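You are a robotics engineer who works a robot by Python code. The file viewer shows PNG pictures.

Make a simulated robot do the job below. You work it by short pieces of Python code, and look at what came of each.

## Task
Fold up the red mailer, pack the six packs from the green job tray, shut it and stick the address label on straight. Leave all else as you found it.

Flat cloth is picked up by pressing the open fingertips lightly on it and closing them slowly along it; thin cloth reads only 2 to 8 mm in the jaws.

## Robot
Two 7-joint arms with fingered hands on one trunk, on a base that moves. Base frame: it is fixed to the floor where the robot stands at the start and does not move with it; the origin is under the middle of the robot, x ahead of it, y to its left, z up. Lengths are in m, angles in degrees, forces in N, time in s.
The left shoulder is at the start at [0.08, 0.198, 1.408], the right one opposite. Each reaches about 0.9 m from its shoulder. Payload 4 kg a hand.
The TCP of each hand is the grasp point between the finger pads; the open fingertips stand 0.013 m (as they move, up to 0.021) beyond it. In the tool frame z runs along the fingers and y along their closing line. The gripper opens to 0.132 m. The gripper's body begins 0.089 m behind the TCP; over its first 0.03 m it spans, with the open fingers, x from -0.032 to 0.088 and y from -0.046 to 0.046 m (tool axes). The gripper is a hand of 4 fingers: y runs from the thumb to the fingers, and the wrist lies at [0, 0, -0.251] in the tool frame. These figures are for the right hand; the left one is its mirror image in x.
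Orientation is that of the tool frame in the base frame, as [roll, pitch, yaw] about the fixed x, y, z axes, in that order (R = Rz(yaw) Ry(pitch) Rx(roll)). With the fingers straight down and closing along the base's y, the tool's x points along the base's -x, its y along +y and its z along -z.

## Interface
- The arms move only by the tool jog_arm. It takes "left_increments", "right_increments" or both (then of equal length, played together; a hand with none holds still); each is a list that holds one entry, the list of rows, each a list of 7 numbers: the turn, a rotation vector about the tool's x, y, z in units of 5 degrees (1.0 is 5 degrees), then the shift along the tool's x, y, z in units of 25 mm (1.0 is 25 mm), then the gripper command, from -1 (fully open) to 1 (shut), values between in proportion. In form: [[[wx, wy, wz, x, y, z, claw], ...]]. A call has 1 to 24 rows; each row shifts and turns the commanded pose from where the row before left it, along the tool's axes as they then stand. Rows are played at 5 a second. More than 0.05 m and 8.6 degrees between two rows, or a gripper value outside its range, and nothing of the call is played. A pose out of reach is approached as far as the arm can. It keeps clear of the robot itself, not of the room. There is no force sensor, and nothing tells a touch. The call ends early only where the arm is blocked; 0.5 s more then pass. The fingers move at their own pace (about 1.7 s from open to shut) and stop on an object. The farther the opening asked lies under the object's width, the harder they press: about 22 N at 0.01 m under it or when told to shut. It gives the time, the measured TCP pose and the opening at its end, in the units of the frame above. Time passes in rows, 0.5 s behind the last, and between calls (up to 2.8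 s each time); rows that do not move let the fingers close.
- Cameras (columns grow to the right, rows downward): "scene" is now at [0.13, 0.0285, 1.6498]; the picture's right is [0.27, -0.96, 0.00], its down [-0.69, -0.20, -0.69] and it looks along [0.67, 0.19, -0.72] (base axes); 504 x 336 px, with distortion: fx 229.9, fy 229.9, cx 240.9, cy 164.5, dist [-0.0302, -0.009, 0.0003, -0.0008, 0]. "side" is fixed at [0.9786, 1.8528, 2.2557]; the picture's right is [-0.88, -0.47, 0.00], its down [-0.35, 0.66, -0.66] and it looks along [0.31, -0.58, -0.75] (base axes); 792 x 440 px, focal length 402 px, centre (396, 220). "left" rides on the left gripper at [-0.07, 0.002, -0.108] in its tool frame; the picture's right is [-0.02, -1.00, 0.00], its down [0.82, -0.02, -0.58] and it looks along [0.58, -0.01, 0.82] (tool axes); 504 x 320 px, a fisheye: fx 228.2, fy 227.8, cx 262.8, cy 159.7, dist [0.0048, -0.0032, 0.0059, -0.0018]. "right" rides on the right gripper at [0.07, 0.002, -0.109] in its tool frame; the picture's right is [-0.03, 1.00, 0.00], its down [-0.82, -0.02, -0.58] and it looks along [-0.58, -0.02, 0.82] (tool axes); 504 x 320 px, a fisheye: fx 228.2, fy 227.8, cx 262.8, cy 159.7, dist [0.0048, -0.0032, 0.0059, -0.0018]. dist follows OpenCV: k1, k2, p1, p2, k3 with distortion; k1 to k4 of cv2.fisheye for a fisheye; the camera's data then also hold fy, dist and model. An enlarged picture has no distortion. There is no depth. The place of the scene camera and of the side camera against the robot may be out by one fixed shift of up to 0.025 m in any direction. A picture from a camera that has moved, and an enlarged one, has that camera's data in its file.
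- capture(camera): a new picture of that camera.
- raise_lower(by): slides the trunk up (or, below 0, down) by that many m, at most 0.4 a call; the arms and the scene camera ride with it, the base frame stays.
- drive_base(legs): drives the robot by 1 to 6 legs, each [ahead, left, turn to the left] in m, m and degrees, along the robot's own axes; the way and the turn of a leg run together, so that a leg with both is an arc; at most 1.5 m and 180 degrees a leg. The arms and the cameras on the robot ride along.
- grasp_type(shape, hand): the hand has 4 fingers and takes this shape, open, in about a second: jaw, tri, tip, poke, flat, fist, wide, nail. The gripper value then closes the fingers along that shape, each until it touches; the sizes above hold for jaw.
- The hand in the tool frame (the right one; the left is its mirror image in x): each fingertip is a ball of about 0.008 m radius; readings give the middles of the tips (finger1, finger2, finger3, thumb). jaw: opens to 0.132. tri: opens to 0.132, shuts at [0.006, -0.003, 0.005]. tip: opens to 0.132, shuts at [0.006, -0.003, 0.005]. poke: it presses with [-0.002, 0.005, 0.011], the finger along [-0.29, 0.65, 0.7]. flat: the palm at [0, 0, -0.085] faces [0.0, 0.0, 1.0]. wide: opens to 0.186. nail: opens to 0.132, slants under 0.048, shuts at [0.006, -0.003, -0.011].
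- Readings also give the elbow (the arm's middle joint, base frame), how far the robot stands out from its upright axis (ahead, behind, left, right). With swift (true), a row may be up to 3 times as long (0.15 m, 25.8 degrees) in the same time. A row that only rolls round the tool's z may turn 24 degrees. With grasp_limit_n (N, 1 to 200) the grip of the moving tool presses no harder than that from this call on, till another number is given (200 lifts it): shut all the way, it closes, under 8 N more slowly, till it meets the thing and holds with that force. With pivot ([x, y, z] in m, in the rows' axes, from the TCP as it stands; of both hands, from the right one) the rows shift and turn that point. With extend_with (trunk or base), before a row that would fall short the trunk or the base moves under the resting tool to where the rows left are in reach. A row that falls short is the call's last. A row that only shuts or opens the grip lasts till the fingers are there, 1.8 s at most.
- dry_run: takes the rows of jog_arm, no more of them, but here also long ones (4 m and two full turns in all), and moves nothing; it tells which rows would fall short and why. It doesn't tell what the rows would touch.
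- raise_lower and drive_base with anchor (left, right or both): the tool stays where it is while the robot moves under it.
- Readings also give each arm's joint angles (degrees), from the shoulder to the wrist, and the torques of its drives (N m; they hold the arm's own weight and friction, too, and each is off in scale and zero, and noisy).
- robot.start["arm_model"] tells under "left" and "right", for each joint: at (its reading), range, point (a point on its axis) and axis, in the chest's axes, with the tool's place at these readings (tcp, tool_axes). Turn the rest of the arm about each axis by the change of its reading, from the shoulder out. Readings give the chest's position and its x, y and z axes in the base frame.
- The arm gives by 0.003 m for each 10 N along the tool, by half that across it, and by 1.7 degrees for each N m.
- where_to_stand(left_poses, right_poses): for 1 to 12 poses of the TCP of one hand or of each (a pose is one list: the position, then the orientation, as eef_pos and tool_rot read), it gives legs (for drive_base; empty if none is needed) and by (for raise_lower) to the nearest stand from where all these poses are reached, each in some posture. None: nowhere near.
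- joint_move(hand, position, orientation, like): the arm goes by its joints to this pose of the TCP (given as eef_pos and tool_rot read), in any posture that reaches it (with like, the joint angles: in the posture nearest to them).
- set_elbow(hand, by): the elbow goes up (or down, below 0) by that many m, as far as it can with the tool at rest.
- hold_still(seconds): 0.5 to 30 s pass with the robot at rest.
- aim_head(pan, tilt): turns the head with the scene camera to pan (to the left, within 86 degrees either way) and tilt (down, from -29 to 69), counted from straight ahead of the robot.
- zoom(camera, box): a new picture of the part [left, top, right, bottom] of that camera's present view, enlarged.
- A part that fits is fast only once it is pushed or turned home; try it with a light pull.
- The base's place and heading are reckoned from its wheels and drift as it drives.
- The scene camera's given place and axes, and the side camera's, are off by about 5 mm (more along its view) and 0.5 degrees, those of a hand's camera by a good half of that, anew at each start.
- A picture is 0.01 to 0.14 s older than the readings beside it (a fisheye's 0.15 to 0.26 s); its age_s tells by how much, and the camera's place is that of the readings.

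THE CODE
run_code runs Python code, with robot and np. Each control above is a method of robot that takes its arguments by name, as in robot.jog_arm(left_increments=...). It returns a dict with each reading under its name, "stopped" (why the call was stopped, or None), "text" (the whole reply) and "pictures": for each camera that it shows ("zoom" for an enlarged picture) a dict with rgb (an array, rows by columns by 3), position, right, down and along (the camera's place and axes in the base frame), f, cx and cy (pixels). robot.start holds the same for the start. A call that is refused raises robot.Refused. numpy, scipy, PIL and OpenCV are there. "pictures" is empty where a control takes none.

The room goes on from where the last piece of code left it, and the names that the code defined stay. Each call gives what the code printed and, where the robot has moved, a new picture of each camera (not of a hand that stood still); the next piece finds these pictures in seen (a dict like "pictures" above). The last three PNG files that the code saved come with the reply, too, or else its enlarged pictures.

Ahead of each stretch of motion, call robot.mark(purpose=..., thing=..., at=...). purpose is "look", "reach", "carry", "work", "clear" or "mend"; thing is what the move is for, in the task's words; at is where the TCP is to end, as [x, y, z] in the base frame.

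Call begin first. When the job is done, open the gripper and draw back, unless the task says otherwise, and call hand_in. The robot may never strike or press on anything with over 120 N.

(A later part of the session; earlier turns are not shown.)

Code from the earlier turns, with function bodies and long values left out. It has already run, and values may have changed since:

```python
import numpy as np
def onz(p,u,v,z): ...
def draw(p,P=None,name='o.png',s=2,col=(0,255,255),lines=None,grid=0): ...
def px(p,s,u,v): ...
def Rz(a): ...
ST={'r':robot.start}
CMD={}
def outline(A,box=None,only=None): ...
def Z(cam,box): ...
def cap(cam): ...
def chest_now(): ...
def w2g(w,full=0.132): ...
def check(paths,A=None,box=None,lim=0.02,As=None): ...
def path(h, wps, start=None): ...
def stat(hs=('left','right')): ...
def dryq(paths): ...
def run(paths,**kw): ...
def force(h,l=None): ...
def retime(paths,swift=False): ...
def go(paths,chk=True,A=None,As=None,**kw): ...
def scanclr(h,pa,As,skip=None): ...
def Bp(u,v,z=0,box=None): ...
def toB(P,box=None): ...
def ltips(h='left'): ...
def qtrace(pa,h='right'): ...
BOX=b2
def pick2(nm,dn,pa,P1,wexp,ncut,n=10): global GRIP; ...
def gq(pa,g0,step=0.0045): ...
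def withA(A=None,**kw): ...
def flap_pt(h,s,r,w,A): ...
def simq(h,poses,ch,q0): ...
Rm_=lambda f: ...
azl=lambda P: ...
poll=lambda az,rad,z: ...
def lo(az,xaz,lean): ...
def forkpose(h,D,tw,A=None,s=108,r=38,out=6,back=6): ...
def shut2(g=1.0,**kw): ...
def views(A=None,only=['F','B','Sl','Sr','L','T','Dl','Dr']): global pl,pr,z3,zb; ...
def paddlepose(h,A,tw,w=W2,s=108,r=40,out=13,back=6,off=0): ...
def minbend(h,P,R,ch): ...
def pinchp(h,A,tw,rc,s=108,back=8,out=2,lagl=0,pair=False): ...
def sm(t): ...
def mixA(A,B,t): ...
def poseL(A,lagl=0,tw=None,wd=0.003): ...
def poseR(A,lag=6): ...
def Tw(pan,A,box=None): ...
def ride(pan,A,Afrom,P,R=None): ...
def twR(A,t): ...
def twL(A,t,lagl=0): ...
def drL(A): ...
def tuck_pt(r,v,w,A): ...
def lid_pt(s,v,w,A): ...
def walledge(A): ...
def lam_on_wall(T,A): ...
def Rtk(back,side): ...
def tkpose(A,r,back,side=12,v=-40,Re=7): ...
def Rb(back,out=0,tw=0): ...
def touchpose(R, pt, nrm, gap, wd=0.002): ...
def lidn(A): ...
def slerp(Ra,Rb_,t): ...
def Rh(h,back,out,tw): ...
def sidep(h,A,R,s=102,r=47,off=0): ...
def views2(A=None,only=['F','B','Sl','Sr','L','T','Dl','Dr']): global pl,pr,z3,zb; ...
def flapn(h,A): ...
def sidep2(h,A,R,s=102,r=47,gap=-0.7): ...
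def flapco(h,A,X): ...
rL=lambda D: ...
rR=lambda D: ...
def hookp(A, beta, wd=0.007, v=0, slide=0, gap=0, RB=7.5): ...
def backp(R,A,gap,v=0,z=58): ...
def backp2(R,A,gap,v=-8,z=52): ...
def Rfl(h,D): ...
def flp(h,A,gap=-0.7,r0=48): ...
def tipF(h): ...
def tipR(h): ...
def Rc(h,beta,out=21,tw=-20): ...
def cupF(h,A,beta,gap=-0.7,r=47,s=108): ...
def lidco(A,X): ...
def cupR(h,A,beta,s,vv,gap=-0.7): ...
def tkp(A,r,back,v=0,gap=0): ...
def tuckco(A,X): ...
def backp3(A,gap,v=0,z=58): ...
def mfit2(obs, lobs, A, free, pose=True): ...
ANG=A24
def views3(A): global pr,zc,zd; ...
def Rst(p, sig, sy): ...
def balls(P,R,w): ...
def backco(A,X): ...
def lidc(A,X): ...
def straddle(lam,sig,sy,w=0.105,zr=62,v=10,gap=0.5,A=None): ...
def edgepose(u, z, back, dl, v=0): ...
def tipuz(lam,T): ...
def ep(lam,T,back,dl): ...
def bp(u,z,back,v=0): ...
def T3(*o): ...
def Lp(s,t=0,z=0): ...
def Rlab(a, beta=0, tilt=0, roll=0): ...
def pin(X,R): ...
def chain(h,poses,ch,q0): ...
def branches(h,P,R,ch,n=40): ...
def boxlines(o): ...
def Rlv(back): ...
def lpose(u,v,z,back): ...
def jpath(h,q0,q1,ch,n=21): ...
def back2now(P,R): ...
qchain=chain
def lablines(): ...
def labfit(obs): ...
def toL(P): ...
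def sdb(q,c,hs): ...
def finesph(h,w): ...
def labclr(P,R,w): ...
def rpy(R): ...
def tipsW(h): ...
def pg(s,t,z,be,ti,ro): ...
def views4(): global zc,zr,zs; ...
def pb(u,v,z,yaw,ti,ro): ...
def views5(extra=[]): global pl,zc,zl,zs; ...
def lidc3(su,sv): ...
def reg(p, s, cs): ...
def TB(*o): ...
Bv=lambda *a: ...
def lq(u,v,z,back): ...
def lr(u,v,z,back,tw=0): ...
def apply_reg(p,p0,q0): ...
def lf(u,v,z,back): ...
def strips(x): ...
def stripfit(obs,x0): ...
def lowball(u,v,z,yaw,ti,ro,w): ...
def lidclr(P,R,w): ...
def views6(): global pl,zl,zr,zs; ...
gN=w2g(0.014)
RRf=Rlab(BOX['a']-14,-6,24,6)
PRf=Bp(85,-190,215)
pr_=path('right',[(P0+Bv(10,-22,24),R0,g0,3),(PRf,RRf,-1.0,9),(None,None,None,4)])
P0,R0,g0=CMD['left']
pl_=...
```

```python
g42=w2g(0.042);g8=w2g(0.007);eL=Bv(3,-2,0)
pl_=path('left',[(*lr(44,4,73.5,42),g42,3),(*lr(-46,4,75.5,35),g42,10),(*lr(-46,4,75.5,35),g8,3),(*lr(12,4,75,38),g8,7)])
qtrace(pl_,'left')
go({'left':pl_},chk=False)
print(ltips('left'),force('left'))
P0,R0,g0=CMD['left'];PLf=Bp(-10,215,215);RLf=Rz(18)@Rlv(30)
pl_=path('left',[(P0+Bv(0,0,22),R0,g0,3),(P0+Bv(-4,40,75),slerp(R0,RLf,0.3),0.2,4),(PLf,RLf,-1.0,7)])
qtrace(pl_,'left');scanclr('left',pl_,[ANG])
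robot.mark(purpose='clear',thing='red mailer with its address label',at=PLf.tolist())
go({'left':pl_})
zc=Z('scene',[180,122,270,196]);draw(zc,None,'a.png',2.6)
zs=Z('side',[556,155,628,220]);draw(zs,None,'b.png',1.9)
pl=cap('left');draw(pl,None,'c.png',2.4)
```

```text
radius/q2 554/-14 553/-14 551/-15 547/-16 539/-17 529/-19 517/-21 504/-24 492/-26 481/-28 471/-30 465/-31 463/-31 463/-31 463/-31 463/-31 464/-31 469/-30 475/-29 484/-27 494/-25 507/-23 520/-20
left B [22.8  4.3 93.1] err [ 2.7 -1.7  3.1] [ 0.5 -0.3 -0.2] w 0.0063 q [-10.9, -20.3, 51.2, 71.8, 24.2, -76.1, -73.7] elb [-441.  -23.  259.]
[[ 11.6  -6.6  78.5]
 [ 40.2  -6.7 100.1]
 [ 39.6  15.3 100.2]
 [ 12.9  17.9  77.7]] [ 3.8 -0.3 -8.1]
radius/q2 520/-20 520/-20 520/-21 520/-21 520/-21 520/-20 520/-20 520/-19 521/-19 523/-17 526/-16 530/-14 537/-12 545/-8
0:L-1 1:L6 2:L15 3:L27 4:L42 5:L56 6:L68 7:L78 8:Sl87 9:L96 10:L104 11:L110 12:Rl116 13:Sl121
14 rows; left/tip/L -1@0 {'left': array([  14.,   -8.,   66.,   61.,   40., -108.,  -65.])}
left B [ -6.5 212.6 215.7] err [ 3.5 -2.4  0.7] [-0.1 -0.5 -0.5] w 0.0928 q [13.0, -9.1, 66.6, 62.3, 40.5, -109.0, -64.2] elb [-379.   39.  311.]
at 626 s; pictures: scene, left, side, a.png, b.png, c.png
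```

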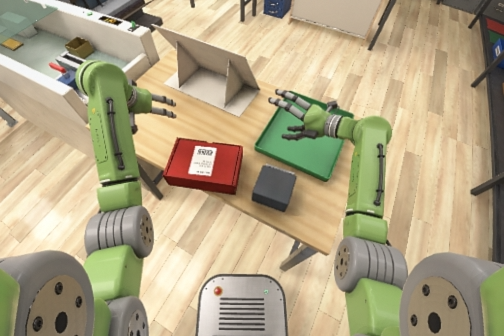

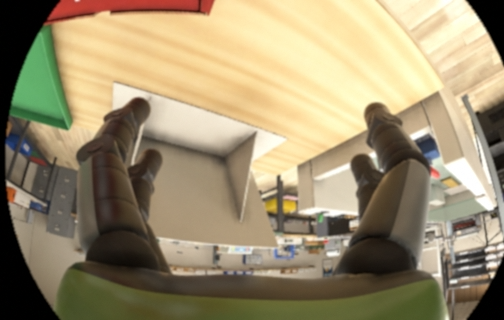

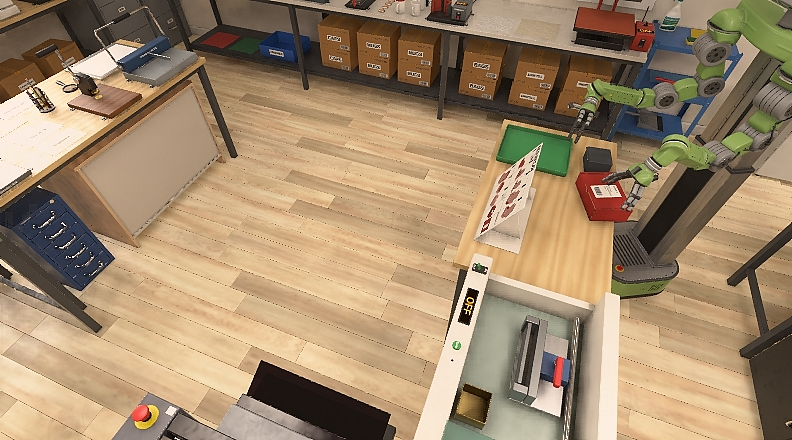

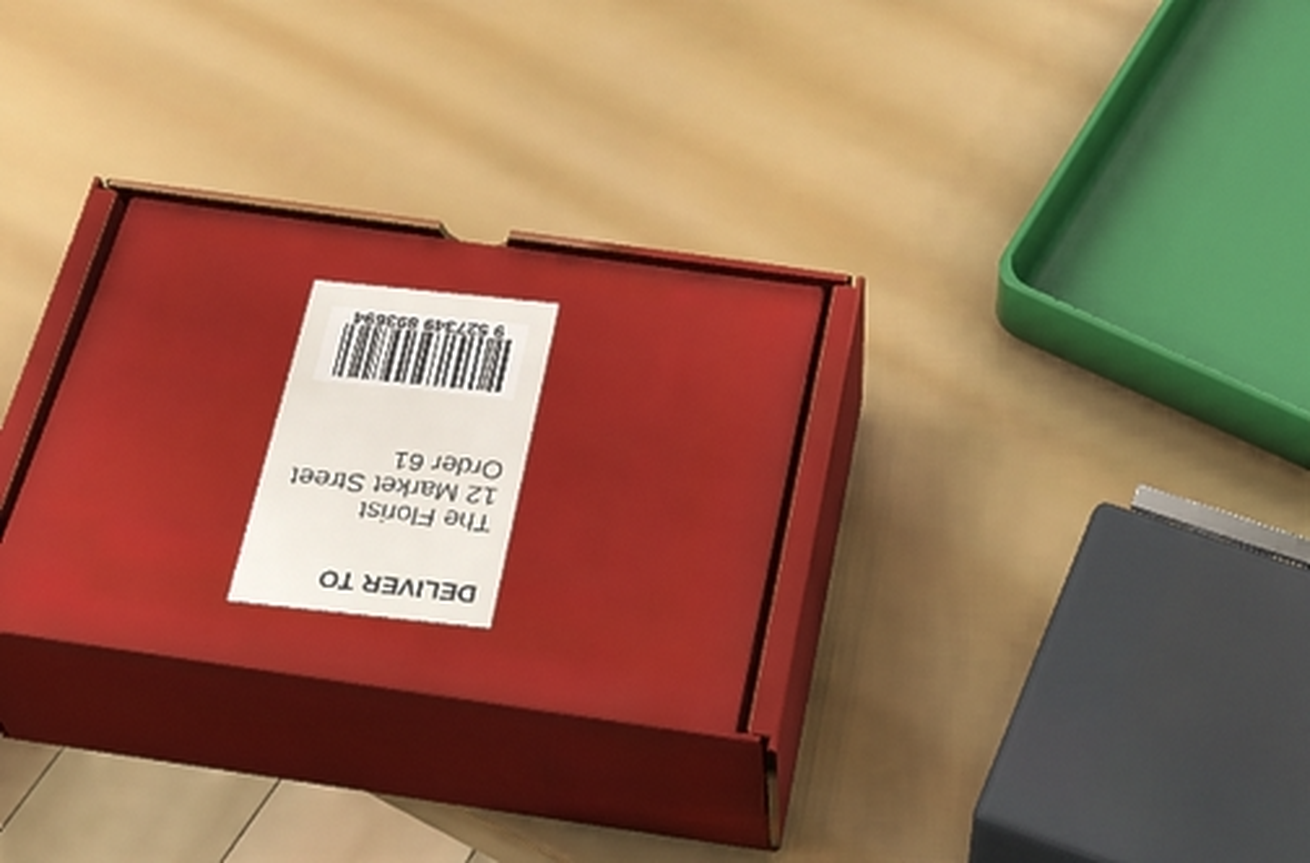

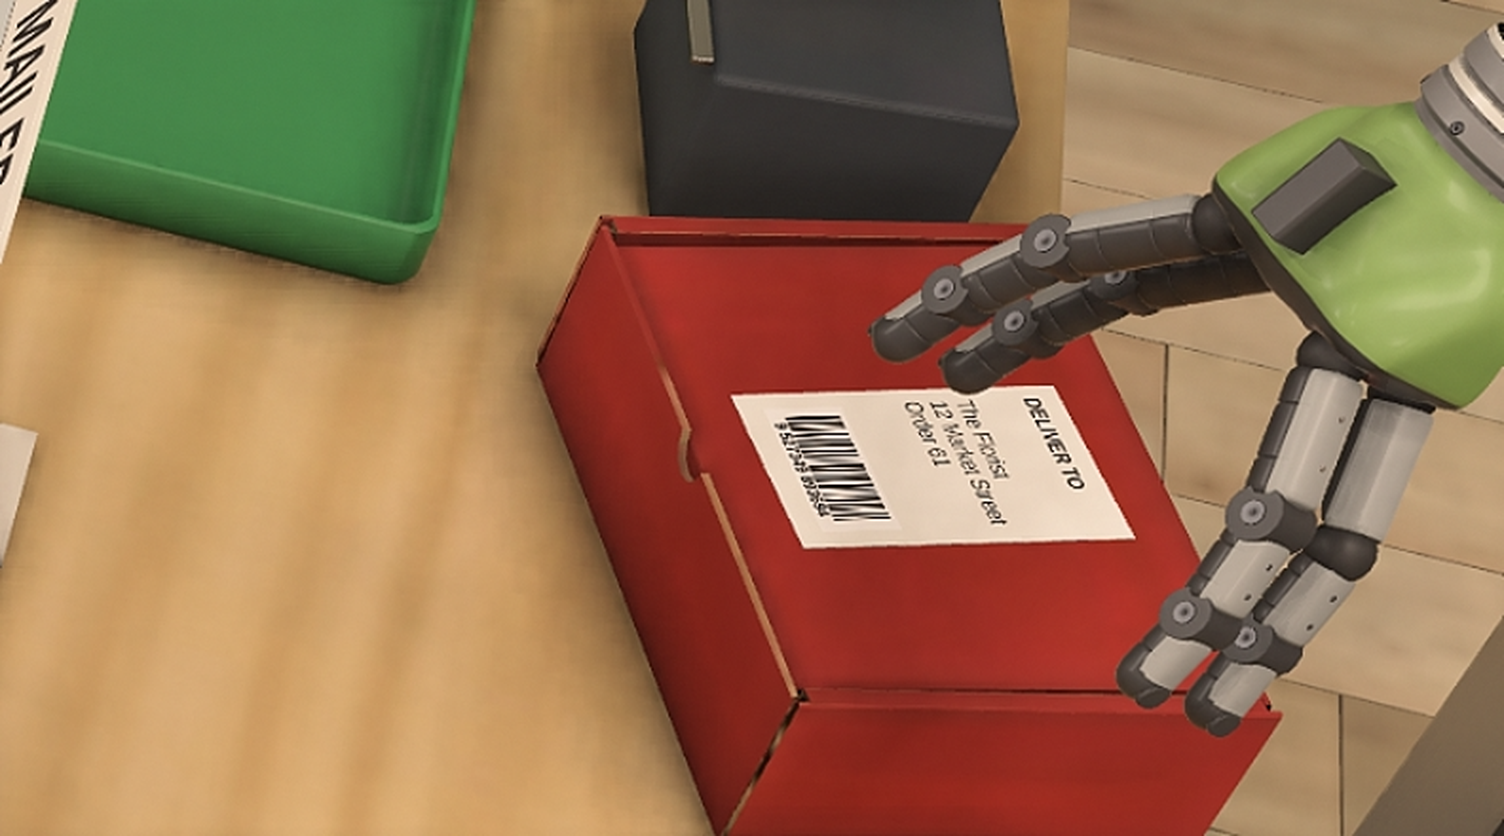

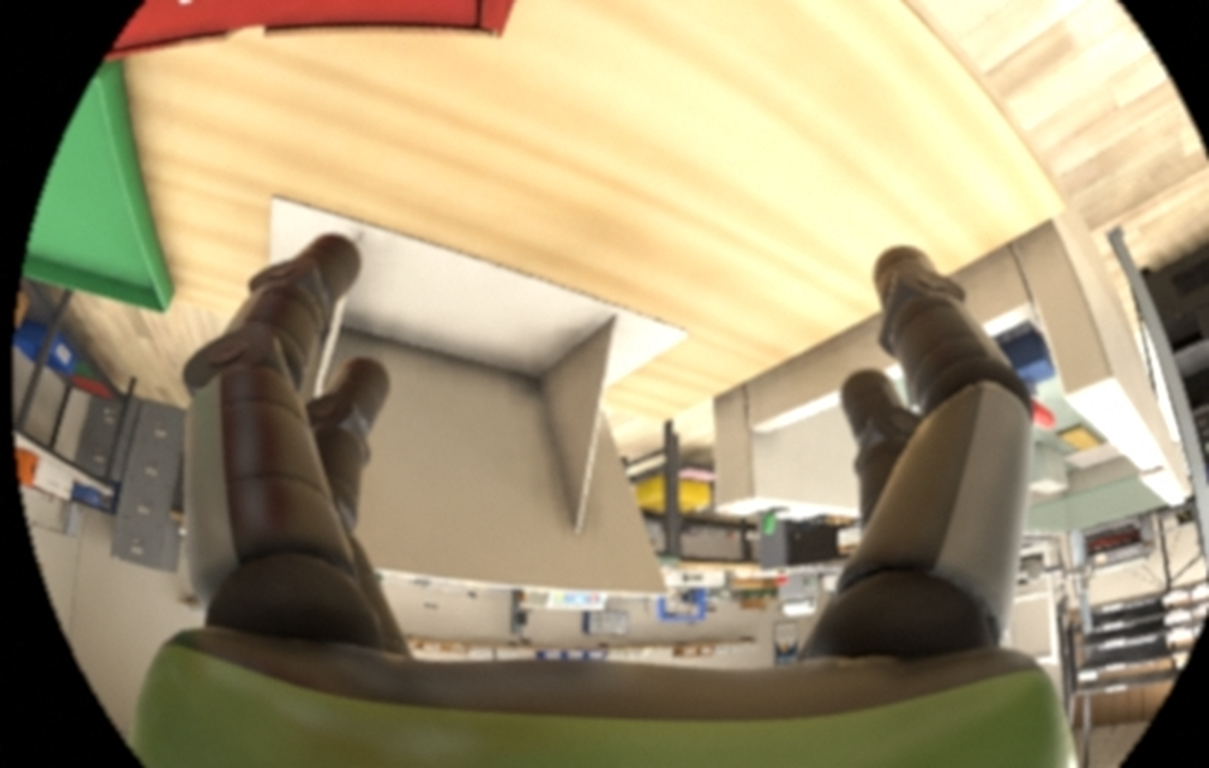

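```python
zc=Z('scene',[158,128,252,202]);draw(zc,None,'a.png',2.8)
pc=cap('scene');print(stat())
```

```text
left B [ -6.5 212.6 215.7] err [ 3.5 -2.4  0.7] [-0.1 -0.5 -0.5] w 0.0928 q [13.0, -9.1, 66.6, 62.3, 40.5, -109.0, -64.2] elb [-379.   39.  311.]
right B [  85.1 -188.3  214.5] err [ 0.1  1.7 -0.5] [0.2 0.1 0. ] w 0.1309 q [15.0, -24.7, 74.6, 48.2, 87.8, -86.3, 125.7] elb [-311. -406.  306.]
None
at 626 s; pictures: a.png
```

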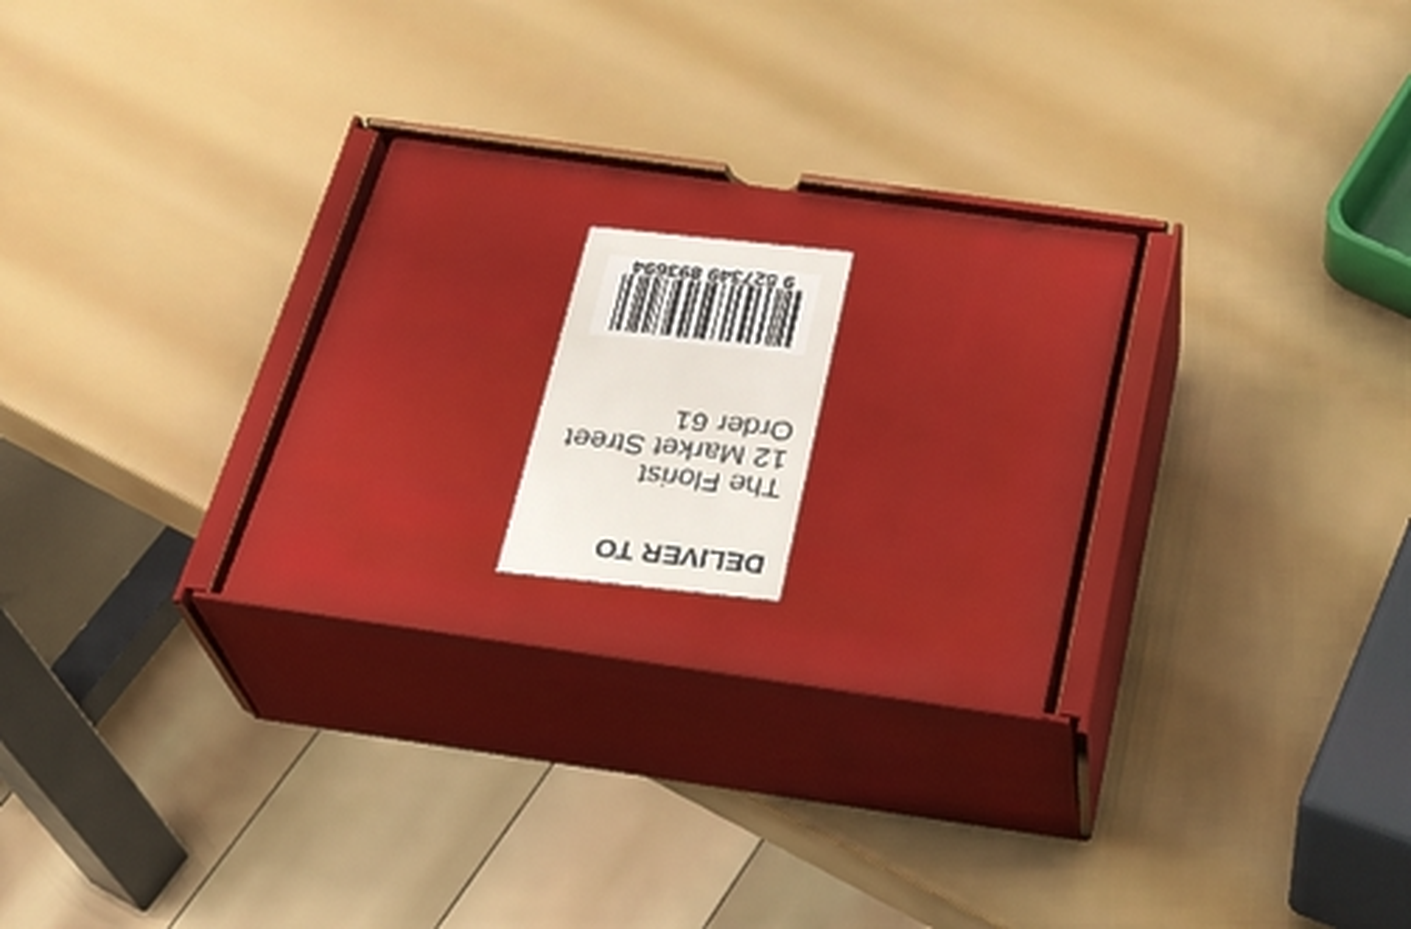

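```python
import cv2
lidpx=np.float32([(391,139),(1138,237),(1045,711),(222,592)]);Hm=cv2.getPerspectiveTransform(lidpx,np.float32([(77,110.5),(77,-110.5),(-77,-110.5),(-77,110.5)]))
Q=cv2.perspectiveTransform(np.float32([[(591,226),(853,252),(779,601),(496,571)]]),Hm)[0];print(np.round(Q,1),'centre',np.round(Q.mean(0),1))
d=Q[0]+Q[1]-Q[2]-Q[3];e=Q[0]+Q[3]-Q[1]-Q[2];print('label angle',np.degrees(np.arctan2(d[1],d[0])),np.degrees(np.arctan2(-e[0],e[1])))
C=np.array([onz(*px(zc,2.8,*c),0.8841+z) for c,z in zip(lidpx,(0.071,0.071,0.0735,0.0735))]);d=C[0]+C[1]-C[2]-C[3];e=C[0]+C[3]-C[1]-C[2]
aa=(np.degrees(np.arctan2(d[1],d[0]))+2*np.degrees(np.arctan2(-e[0],e[1])))/3;print(np.round(C,4),aa)
BOX['O']=np.r_[C.mean(0)[:2]+[0.003,0.0],0.8841];BOX['a']=float(aa);print(BOX)
E0,E1=[onz(*px(zc,2.8,*c),0.8835) for c in((10,407),(990,925))];print('edge',np.round([E0,E1],3))
nE=np.cross([0,0,1],E1-E0);nE/=np.linalg.norm(nE)
def margins(b): return np.round([(Bp(su*82,sv*121,0,b)-E0)@nE*1000 for su,sv in((1,1),(1,-1),(-1,-1),(-1,1))]),np.round((b['O']-E0)@nE*1000)
print(margins(BOX),'tray corner',np.round(onz(*px(zc,2.8,1327,215),0.913),3))
```

```text
[[ 55.7  44.8]
 [ 58.7 -31.1]
 [-56.1 -35.5]
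 [-59.2  40.8]] centre [-0.2  4.8]
label angle 2.0973542 2.3030128
[[0.7546 0.4075 0.9551]
 [0.8552 0.211  0.9551]
 [0.7202 0.1413 0.9576]
 [0.6193 0.3381 0.9576]] 27.16119855589356
{'O': array([0.7403, 0.2745, 0.8841]), 'a': 27.16119855589356}
edge [[0.641 0.481 0.884]
 [0.686 0.137 0.884]]
(array([108., 190.,  35., -47.]), 72.0) tray corner [0.919 0.187 0.913]
at 626 s; pictures: none, as the robot has not moved
```

```python
B0={'O':BOX['O'].copy(),'a':BOX['a']};g100=w2g(0.10)
def boxat(t):
    O=B0['O'].copy()
    for k in np.linspace(0,t,21)[1:]-t/40: O=O+Rz(B0['a']-11*k+8)@[0.085*t/20,0,0]
    return {'O':O,'a':B0['a']-11*t}
def pushp(b,u,z,back=10):
    R=Rz(b['a']-BOX['a'])@Rlv(back);return Bp(u,0,z,b)-R@np.array([0.018,0,0.005])-Rz(b['a'])@[0.003,-0.002,0],R
B1=boxat(1);print(B1,margins(B1),np.round(Bp(82,-121,0,B1),3))
P0,R0,g0=CMD['left']
pa=path('left',[(Bp(-100,70,150),slerp(R0,pushp(B0,-108,90)[1],0.65),g100,6),(*pushp(B0,-110,88),g100,4),(*pushp(B0,-98,50),g100,4)])
ts=(1-np.cos(np.linspace(0,np.pi,15)[1:]))/2
pb_=[(*pushp(boxat(max(0,(t*94-9)/85)),-89-max(0,9-t*94),50),g100) for t in ts]
check({'left':pa});scanclr('left',pa,[ANG]);qtrace(pa+pb_,'left');print(dryq(retime({'left':pa+pb_})))
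check({'left':pa+pb_},box=B1)
```

```text
{'O': array([0.8141, 0.3165, 0.8841]), 'a': 16.16119855589356} (array([213., 250.,  88.,  51.]), 150.0) [0.927 0.223 0.884]
14 rows;  {'left': array([  -7.,  -44.,   65.,   80.,   36., -111.,  -55.])}
0:L111 1:L102 2:L92 3:L81 4:B71 5:B65 6:B54 7:B42 8:B34 9:B29 10:B24 11:B21 12:B17 13:B13
radius/q2 501/-18 462/-26 427/-34 397/-40 372/-44 354/-47 340/-49 327/-50 318/-51 315/-49 317/-48 319/-47 322/-46 327/-44 328/-44 332/-43 337/-42 345/-40 354/-38 364/-35 375/-33 386/-30 396/-27 406/-25 413/-23 419/-22 423/-21 424/-20
every row is in reach
28 rows; left/tip/B 4@27, left/fing/B 7@27, left/fing/L 7@27 {'left': array([  -3.,  -20.,   59.,   62.,   39., -112.,  -70.])}
at 626 s; pictures: scene, side
```

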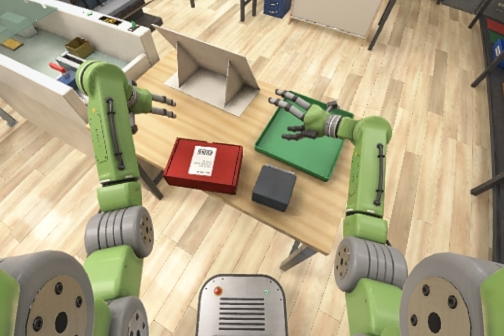

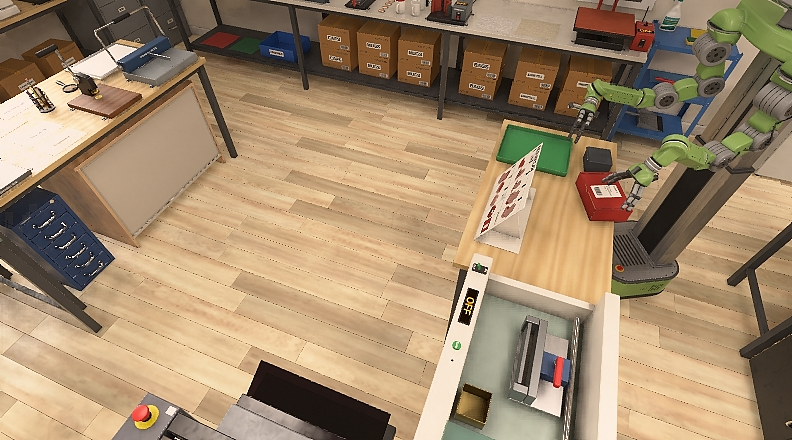

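```python
def pushp(b,u,z,back=1,v=12):
    R=Rz(b['a']-BOX['a'])@Rlv(back);return Bp(u,v,z,b)-R@np.array([0.018,0,0.005])-Rz(b['a'])@[0.003,-0.002,0],R
pa=path('left',[(Bp(-80,75,140),slerp(R0,pushp(B0,-108,90)[1],0.8),g100,7),(*pushp(B0,-102,94,-1),g100,4),(*pushp(B0,-98,50),g100,4)])
pb_=[(*pushp(boxat(max(0,(t*93-8)/85)),-90-max(0,8-t*93),50),g100) for t in ts]
check({'left':pa});scanclr('left',pa,[ANG]);qtrace(pa+pb_,'left');print(dryq(retime({'left':pa+pb_})))
print(qchain('left',[p[:2] for p in pa[4::3]],chest_now(),ST['r']['left_joint angles']))
```

```text
15 rows;  {'left': array([  -5.,  -38.,   71.,   68.,   43., -124.,  -50.])}
0:L109 1:L99 2:L89 3:L79 4:L69 5:B60 6:B53 7:L44 8:B35 9:B29 10:B25 11:B19 12:B17 13:B15 14:B13
radius/q2 513/-14 485/-19 459/-23 434/-27 412/-30 392/-33 375/-35 358/-38 341/-40 329/-42 324/-41 324/-40 325/-40 326/-39 328/-38 329/-38 333/-37 338/-36 346/-34 355/-31 366/-28 377/-25 388/-22 398/-20 408/-17 416/-15 422/-13 426/-12 427/-12
every row is in reach
[([8, -30, 77, 68, 48, -128, -55], 0), ([1, -38, 80, 68, 50, -134, -49], 0), ([-6, -41, 80, 66, 50, -135, -43], 0), ([-5, -39, 73, 68, 45, -126, -48], 0)]
at 626 s; pictures: scene, side
```

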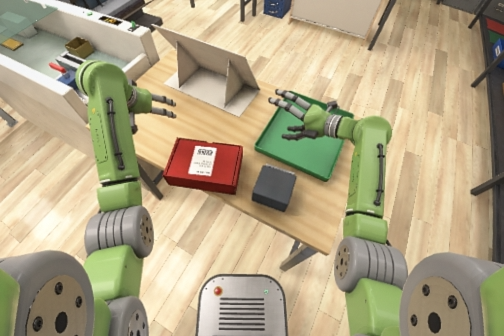

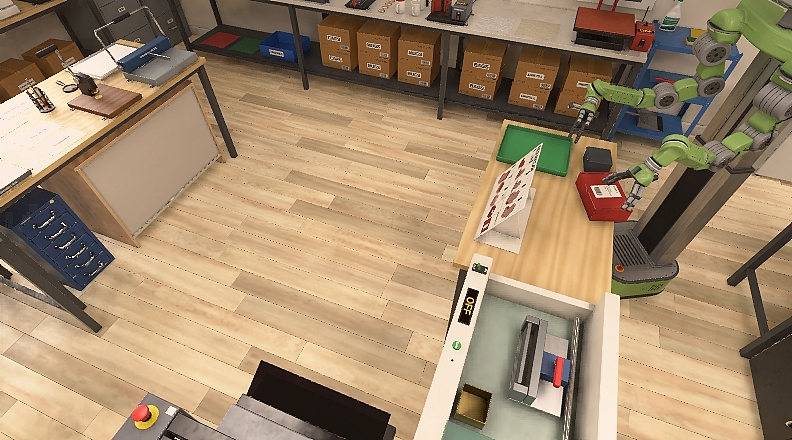

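```python
import inspect
print(BOX)
print('B0',B0); print('B1',B1)
print(margins(B0)); print(margins(B1))
for nm,P in (('pa',pa),('pb_',pb_)):
    print(nm,len(P))
    for w in P:
        print(np.round(w[0],4), [np.round(x,2) if not hasattr(x,'shape') or np.ndim(x)<2 else 'R' for x in w[1:]])
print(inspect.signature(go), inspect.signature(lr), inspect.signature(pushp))
r=robot.capture(camera='scene'); r2=robot.capture(camera='side')
from PIL import Image
Image.fromarray(r['pictures']['scene']['rgb']).resize((1008,672)).save('a.png')
Image.fromarray(r2['pictures']['side']['rgb']).save('b.png')
```

```text
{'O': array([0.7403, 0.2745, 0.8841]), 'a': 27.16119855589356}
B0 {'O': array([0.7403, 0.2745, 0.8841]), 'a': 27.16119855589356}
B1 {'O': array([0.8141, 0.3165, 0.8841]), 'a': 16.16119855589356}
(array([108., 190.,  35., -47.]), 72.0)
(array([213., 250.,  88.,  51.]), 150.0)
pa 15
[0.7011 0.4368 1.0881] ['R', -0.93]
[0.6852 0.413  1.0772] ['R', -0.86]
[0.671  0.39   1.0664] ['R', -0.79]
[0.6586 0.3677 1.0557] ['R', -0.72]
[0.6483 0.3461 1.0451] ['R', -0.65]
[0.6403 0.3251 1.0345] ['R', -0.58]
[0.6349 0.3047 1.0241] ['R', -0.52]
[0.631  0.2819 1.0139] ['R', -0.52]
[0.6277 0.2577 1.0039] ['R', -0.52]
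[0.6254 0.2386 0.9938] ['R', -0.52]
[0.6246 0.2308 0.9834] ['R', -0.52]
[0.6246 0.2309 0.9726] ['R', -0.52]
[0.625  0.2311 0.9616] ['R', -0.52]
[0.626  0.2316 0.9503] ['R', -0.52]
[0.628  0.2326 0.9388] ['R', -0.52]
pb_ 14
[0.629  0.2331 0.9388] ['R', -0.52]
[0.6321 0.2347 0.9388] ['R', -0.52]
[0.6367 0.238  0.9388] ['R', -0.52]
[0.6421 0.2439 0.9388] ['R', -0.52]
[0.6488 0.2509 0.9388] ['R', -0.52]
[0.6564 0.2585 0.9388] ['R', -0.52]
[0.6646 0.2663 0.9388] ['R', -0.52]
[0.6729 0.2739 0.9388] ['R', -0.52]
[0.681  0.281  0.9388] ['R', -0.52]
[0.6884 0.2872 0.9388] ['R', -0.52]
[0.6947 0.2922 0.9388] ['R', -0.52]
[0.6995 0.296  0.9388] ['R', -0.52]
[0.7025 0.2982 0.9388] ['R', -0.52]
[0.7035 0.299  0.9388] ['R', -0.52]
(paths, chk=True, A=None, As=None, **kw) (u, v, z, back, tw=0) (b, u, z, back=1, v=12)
at 626 s; pictures: a.png, b.png
```

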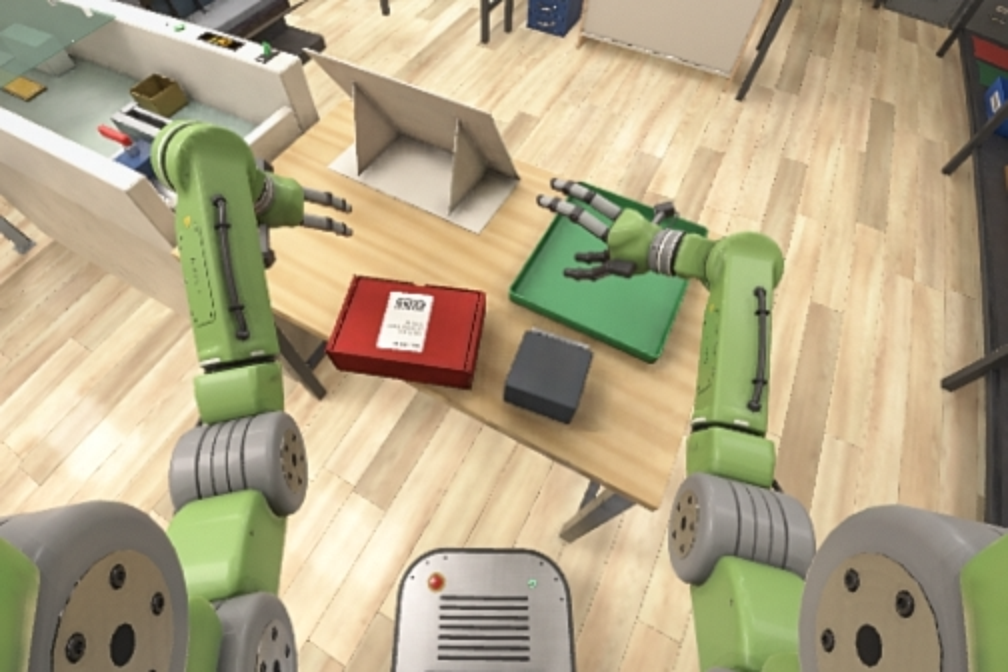

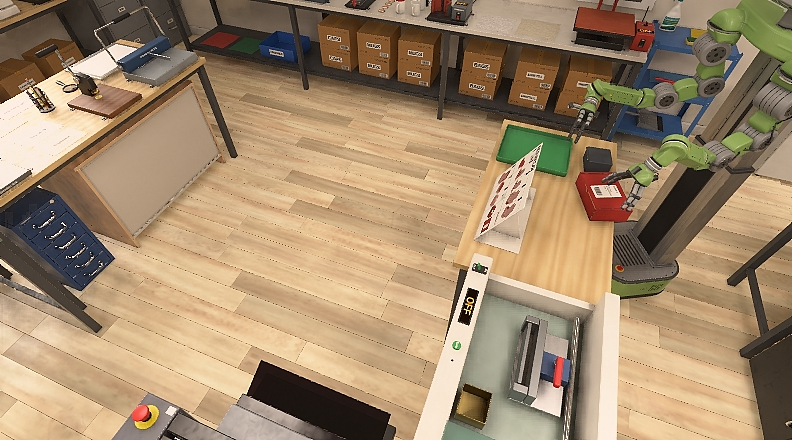

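```python
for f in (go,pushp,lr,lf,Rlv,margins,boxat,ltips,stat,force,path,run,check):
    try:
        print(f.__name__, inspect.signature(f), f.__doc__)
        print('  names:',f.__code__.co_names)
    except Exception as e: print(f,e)
print(pa[-1][1]); print(pb_[-1][1])
BOX.update(B0)
for w in pa+pb_[:4]:
    p,R,g=w
    op=(1-g)/2*0.132
    tips=[p+R@np.array([sx*0.018,sy*(op/2+0.008),0.005]) for sx in(1,-1) for sy in(1,-1)]
    print(np.round(toB(p)),[tuple(np.round(toB(t)).astype(int)) for t in tips])
```

```text
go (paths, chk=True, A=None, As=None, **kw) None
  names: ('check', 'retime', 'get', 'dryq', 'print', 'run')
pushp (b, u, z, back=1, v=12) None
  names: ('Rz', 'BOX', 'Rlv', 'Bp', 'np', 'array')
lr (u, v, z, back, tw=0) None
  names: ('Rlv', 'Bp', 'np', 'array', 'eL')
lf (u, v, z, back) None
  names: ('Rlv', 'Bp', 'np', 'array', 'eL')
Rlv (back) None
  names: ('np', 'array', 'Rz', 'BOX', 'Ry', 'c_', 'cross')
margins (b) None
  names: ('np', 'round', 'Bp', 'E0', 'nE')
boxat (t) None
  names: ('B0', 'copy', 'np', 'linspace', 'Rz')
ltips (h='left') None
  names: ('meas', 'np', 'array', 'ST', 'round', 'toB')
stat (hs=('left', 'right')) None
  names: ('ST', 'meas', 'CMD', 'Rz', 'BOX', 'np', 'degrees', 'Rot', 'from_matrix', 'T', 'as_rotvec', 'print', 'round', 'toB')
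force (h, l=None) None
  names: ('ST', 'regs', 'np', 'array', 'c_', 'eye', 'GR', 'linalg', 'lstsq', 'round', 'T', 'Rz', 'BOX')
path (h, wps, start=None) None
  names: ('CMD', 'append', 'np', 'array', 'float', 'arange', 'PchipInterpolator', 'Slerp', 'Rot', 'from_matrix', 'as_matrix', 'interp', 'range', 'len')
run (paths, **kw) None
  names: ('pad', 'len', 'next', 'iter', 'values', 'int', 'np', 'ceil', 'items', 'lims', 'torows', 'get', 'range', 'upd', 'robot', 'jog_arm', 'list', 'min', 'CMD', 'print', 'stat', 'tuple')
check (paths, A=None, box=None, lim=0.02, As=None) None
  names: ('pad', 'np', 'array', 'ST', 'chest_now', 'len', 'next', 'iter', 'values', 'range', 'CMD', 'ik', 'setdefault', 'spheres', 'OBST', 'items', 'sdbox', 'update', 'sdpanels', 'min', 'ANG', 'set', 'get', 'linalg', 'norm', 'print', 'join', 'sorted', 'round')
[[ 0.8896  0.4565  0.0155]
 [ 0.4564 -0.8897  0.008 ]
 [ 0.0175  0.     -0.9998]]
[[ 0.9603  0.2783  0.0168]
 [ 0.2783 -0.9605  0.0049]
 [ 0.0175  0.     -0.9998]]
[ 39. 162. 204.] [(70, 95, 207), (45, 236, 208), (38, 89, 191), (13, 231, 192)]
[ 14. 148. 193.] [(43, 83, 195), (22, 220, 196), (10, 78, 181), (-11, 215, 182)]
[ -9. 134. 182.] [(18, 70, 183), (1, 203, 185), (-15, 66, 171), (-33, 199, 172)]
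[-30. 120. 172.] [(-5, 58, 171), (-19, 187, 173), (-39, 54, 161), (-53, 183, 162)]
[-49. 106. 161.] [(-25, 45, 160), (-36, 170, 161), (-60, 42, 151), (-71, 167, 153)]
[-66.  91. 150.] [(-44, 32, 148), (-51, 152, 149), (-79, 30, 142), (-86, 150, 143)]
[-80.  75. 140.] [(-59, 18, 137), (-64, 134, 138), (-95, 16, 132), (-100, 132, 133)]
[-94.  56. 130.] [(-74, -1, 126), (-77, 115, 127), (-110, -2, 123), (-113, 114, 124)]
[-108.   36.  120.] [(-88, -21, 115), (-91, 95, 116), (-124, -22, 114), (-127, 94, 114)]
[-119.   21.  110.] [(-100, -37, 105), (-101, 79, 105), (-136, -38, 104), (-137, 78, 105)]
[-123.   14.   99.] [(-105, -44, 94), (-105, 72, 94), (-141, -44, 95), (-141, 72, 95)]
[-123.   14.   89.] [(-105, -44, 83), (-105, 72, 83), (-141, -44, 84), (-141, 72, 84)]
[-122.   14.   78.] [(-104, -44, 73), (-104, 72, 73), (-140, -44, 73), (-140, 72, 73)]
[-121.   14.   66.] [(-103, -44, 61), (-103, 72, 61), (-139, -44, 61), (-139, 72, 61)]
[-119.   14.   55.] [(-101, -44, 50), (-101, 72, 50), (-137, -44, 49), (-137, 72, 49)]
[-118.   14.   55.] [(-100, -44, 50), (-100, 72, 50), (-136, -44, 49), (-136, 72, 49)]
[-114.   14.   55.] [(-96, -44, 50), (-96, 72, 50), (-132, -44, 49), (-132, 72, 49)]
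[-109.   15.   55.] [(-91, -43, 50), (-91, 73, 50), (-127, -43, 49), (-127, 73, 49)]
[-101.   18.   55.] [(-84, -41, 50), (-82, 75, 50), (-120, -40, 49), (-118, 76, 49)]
at 626 s; pictures: none, as the robot has not moved
```

```python
robot.mark(purpose='mend',thing='red mailer',at=pb_[-1][0].tolist())
go({'left':pa},chk=False)
print(ltips()); print(force('left'))
```

```text
left B [-116.5   10.5   55. ] err [ 2.6 -3.5  0.3] [-0.  -0.3 -0.2] w 0.0983 q [-5.9, -38.3, 71.3, 68.0, 43.1, -123.6, -49.6] elb [-429.   -3.  283.]
[[-134.5  -46.9   49.6]
 [ -98.1  -47.3   50. ]
 [ -99.1   68.4   50.6]
 [-134.7   67.9   50.4]]
[ 0.8  0.4 -1. ]
at 629 s; pictures: scene, left, side
```

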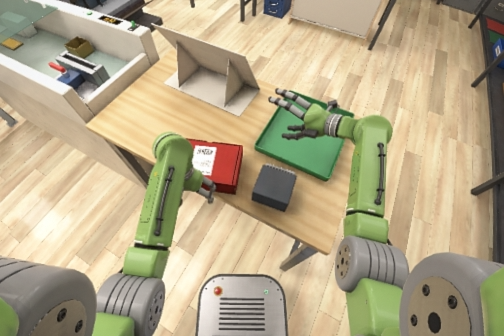

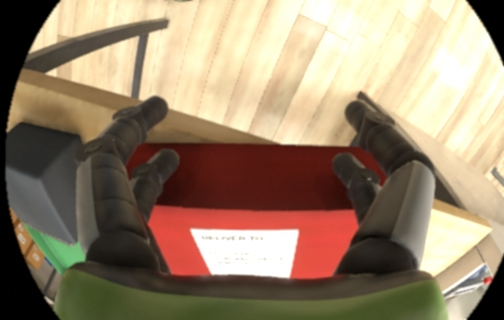

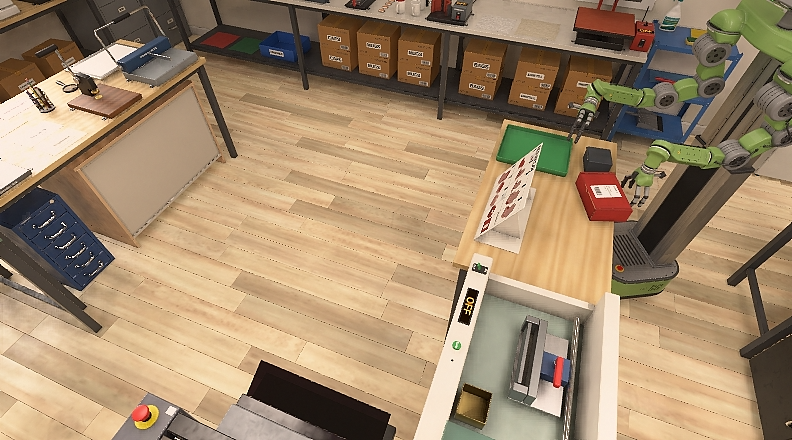

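```python
robot.mark(purpose='mend',thing='red mailer',at=pb_[-1][0].tolist())
go({'left':pb_},chk=False)
BOX.update(B1)
print(ltips()); print(force('left'))
```

```text
left B [-18.   36.2  54.9] err [ 3.6 -2.4  0.2] [-0.2 -0.3  0. ] w 0.0998 q [-2.8, -11.8, 61.2, 50.2, 42.3, -121.7, -64.7] elb [-331.    9.  294.]
[[-124.9  -45.2   49.6]
 [ -88.6  -45.    49.5]
 [ -89.9   70.2   50.4]
 [-125.5   69.6   50.2]]
[ 2.7  0.7 -2.1]
at 632 s; pictures: scene, left, side
```

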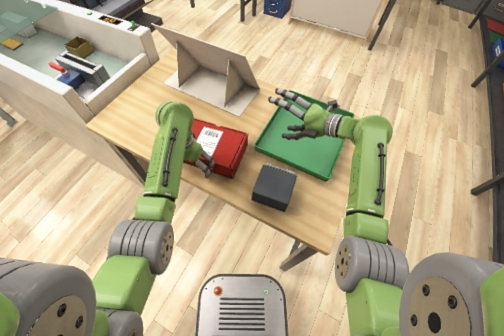

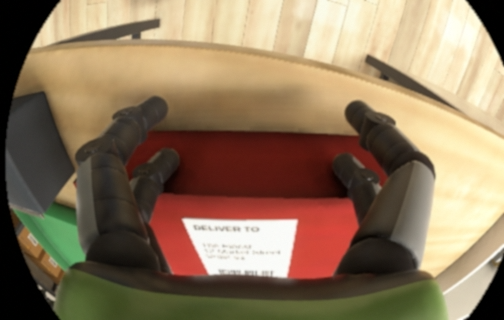

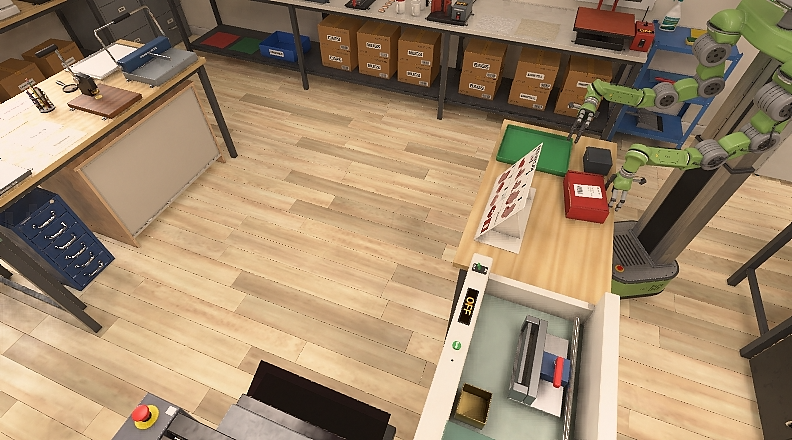

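```python
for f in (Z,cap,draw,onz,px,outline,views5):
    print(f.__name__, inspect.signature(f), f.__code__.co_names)
print(eL, g8, g42, g100)
zs=robot.zoom(camera='scene',box=[180,105,270,190])['pictures']['zoom']
zd=robot.zoom(camera='side',box=[550,160,630,232])['pictures']['zoom']
zl=robot.zoom(camera='left',box=[150,180,350,300])['pictures']['zoom']
```

```text
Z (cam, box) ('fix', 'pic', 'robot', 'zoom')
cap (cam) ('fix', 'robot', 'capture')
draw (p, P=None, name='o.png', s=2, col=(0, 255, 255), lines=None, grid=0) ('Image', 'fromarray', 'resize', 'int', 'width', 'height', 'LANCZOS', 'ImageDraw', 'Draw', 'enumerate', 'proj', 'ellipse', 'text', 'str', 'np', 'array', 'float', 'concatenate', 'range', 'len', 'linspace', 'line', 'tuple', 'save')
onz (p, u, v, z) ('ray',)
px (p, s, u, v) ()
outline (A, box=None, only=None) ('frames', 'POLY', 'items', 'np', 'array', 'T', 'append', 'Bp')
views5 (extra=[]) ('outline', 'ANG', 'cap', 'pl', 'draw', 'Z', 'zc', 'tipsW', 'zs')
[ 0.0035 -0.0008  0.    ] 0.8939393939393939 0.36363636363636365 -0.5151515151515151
at 632 s; pictures: 1180_zoom.png, 1181_zoom.png, 1182_zoom.png
```

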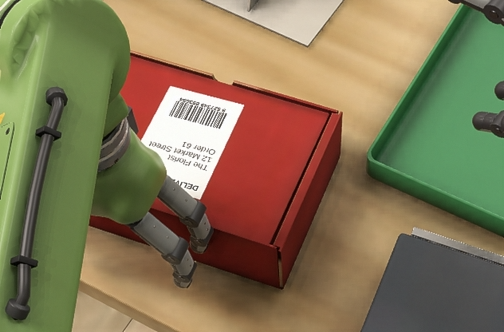

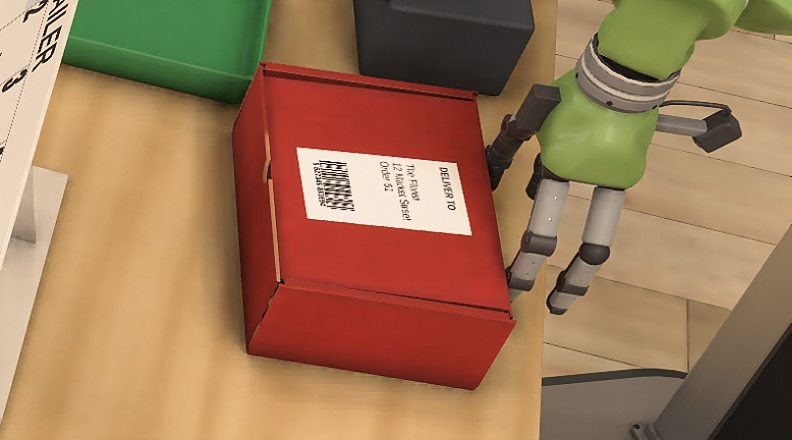

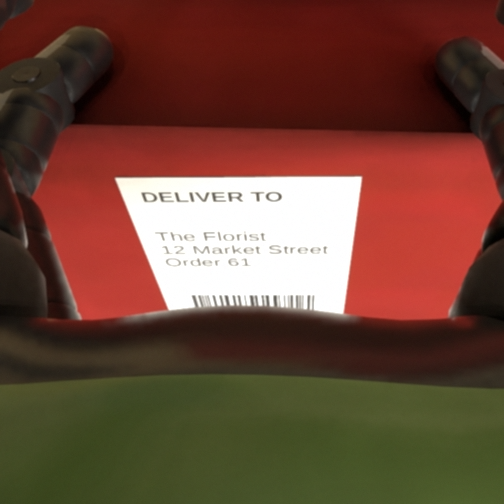

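```python
print(ANG)
pS=Z('scene',[180,105,270,190]); pD=Z('side',[550,160,630,232]); pL=cap('left')
L=outline(ANG)
print(type(L),len(L))
draw(pS,lines=L,name='a.png',s=2)
draw(pD,lines=L,name='b.png',s=1.5)
draw(pL,lines=L,name='c.png',s=2)
```

```text
{'F': 91.5, 'B': 91.38768956286798, 'L': 88.61231043713202, 'T': 90, 'FEl': 90, 'FEr': 90, 'BEl': 90, 'BEr': 90, 'Sl': 90, 'Sr': 90, 'R1l': 90, 'R1r': 90, 'R2l': 90, 'R2r': 90, 'Dl': 90, 'Dr': 90}
<class 'list'> 21
at 632 s; pictures: a.png, b.png, c.png
```

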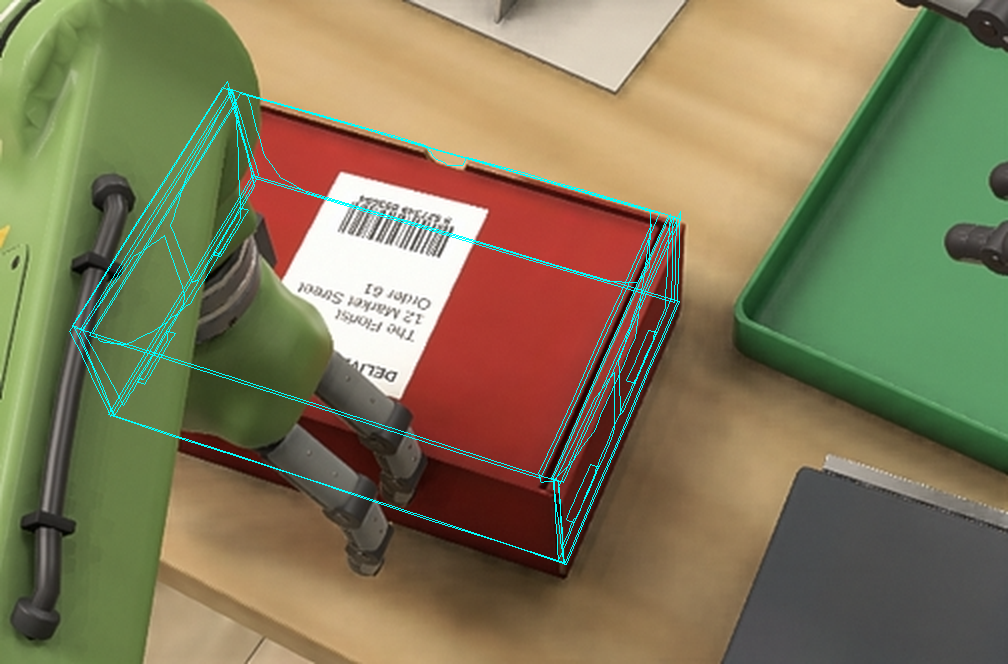

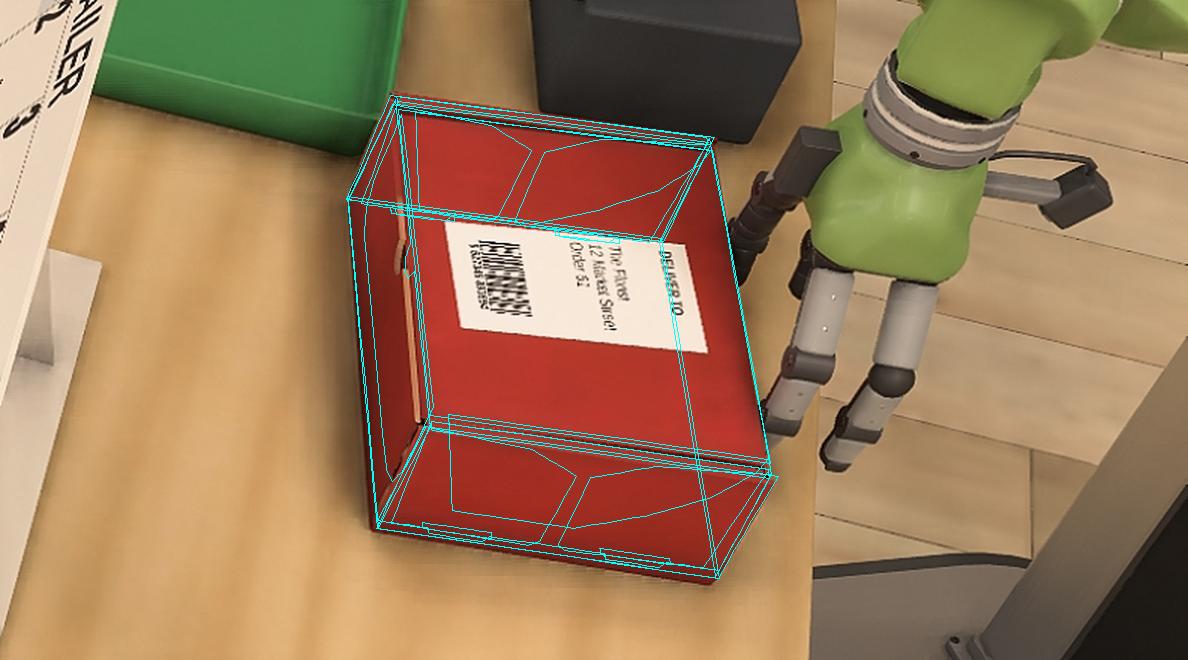

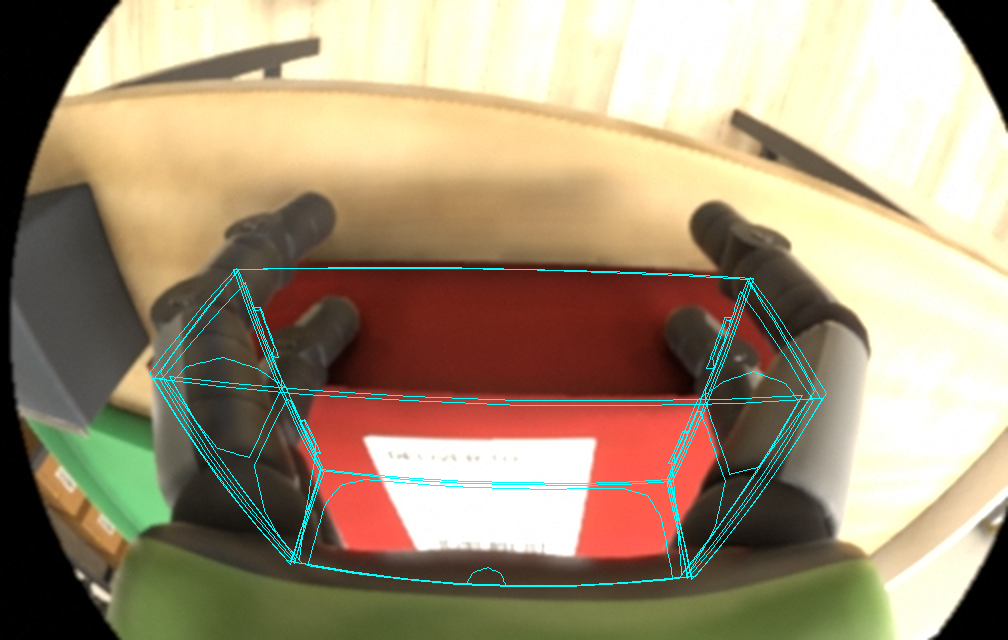

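```python
BOX['O']=Bp(-2.5,-1.5,0)*np.array([1,1,0])+np.array([0,0,B1['O'][2]])
print(BOX, margins(BOX))
zl_=BOX['O'][2]+0.069
def corners(p,thr=None):
    import cv2
    im=p['rgb'].astype(int)
    m=((im.min(2)>170)&((im.max(2)-im.min(2))<45)).astype(np.uint8)
    m=cv2.morphologyEx(m,cv2.MORPH_CLOSE,np.ones((15,15),np.uint8))
    return m
for nm,p,s,pts in (('scene',pS,2,[(340,172),(489,209)]),('side',pD,1.5,[(445,221),(461,328),(707,353),(685,244)]),('left',pL,2,[(362,436),(597,439)])):
    print(nm,[np.round(toB(onz(p,u/s,v/s,zl_)),1) for u,v in pts])
print(lr(-45,5,75.5,38))
print(CMD['left'])
print(w2g(8) if callable(w2g) else w2g)
```

```text
{'O': array([0.8121, 0.3143, 0.8841]), 'a': 16.16119855589356} (array([210., 247.,  85.,  48.]), 148.0)
scene [array([51.5, 45.5, 69. ]), array([ 55.2, -31. ,  69. ])]
side [array([ 60.6, -30.8,  69. ]), array([58.8, 45.7, 69. ]), array([-56.6,  39.4,  69. ]), array([-55.2, -37.7,  69. ])]
left [array([-51.4, -36. ,  69. ]), array([-54.3,  43.7,  69. ])]
(array([0.7746, 0.3105, 0.9746]), array([[ 0.7569,  0.2783,  0.5913],
       [ 0.2193, -0.9605,  0.1714],
       [ 0.6157,  0.    , -0.788 ]]))
[array([0.7035, 0.299 , 0.9388]), array([[ 0.9603,  0.2783,  0.0168],
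       [ 0.2783, -0.9605,  0.0049],
       [ 0.0175,  0.    , -0.9998]]), -0.5151515151515151]
-1.0
at 632 s; pictures: none, as the robot has not moved
```

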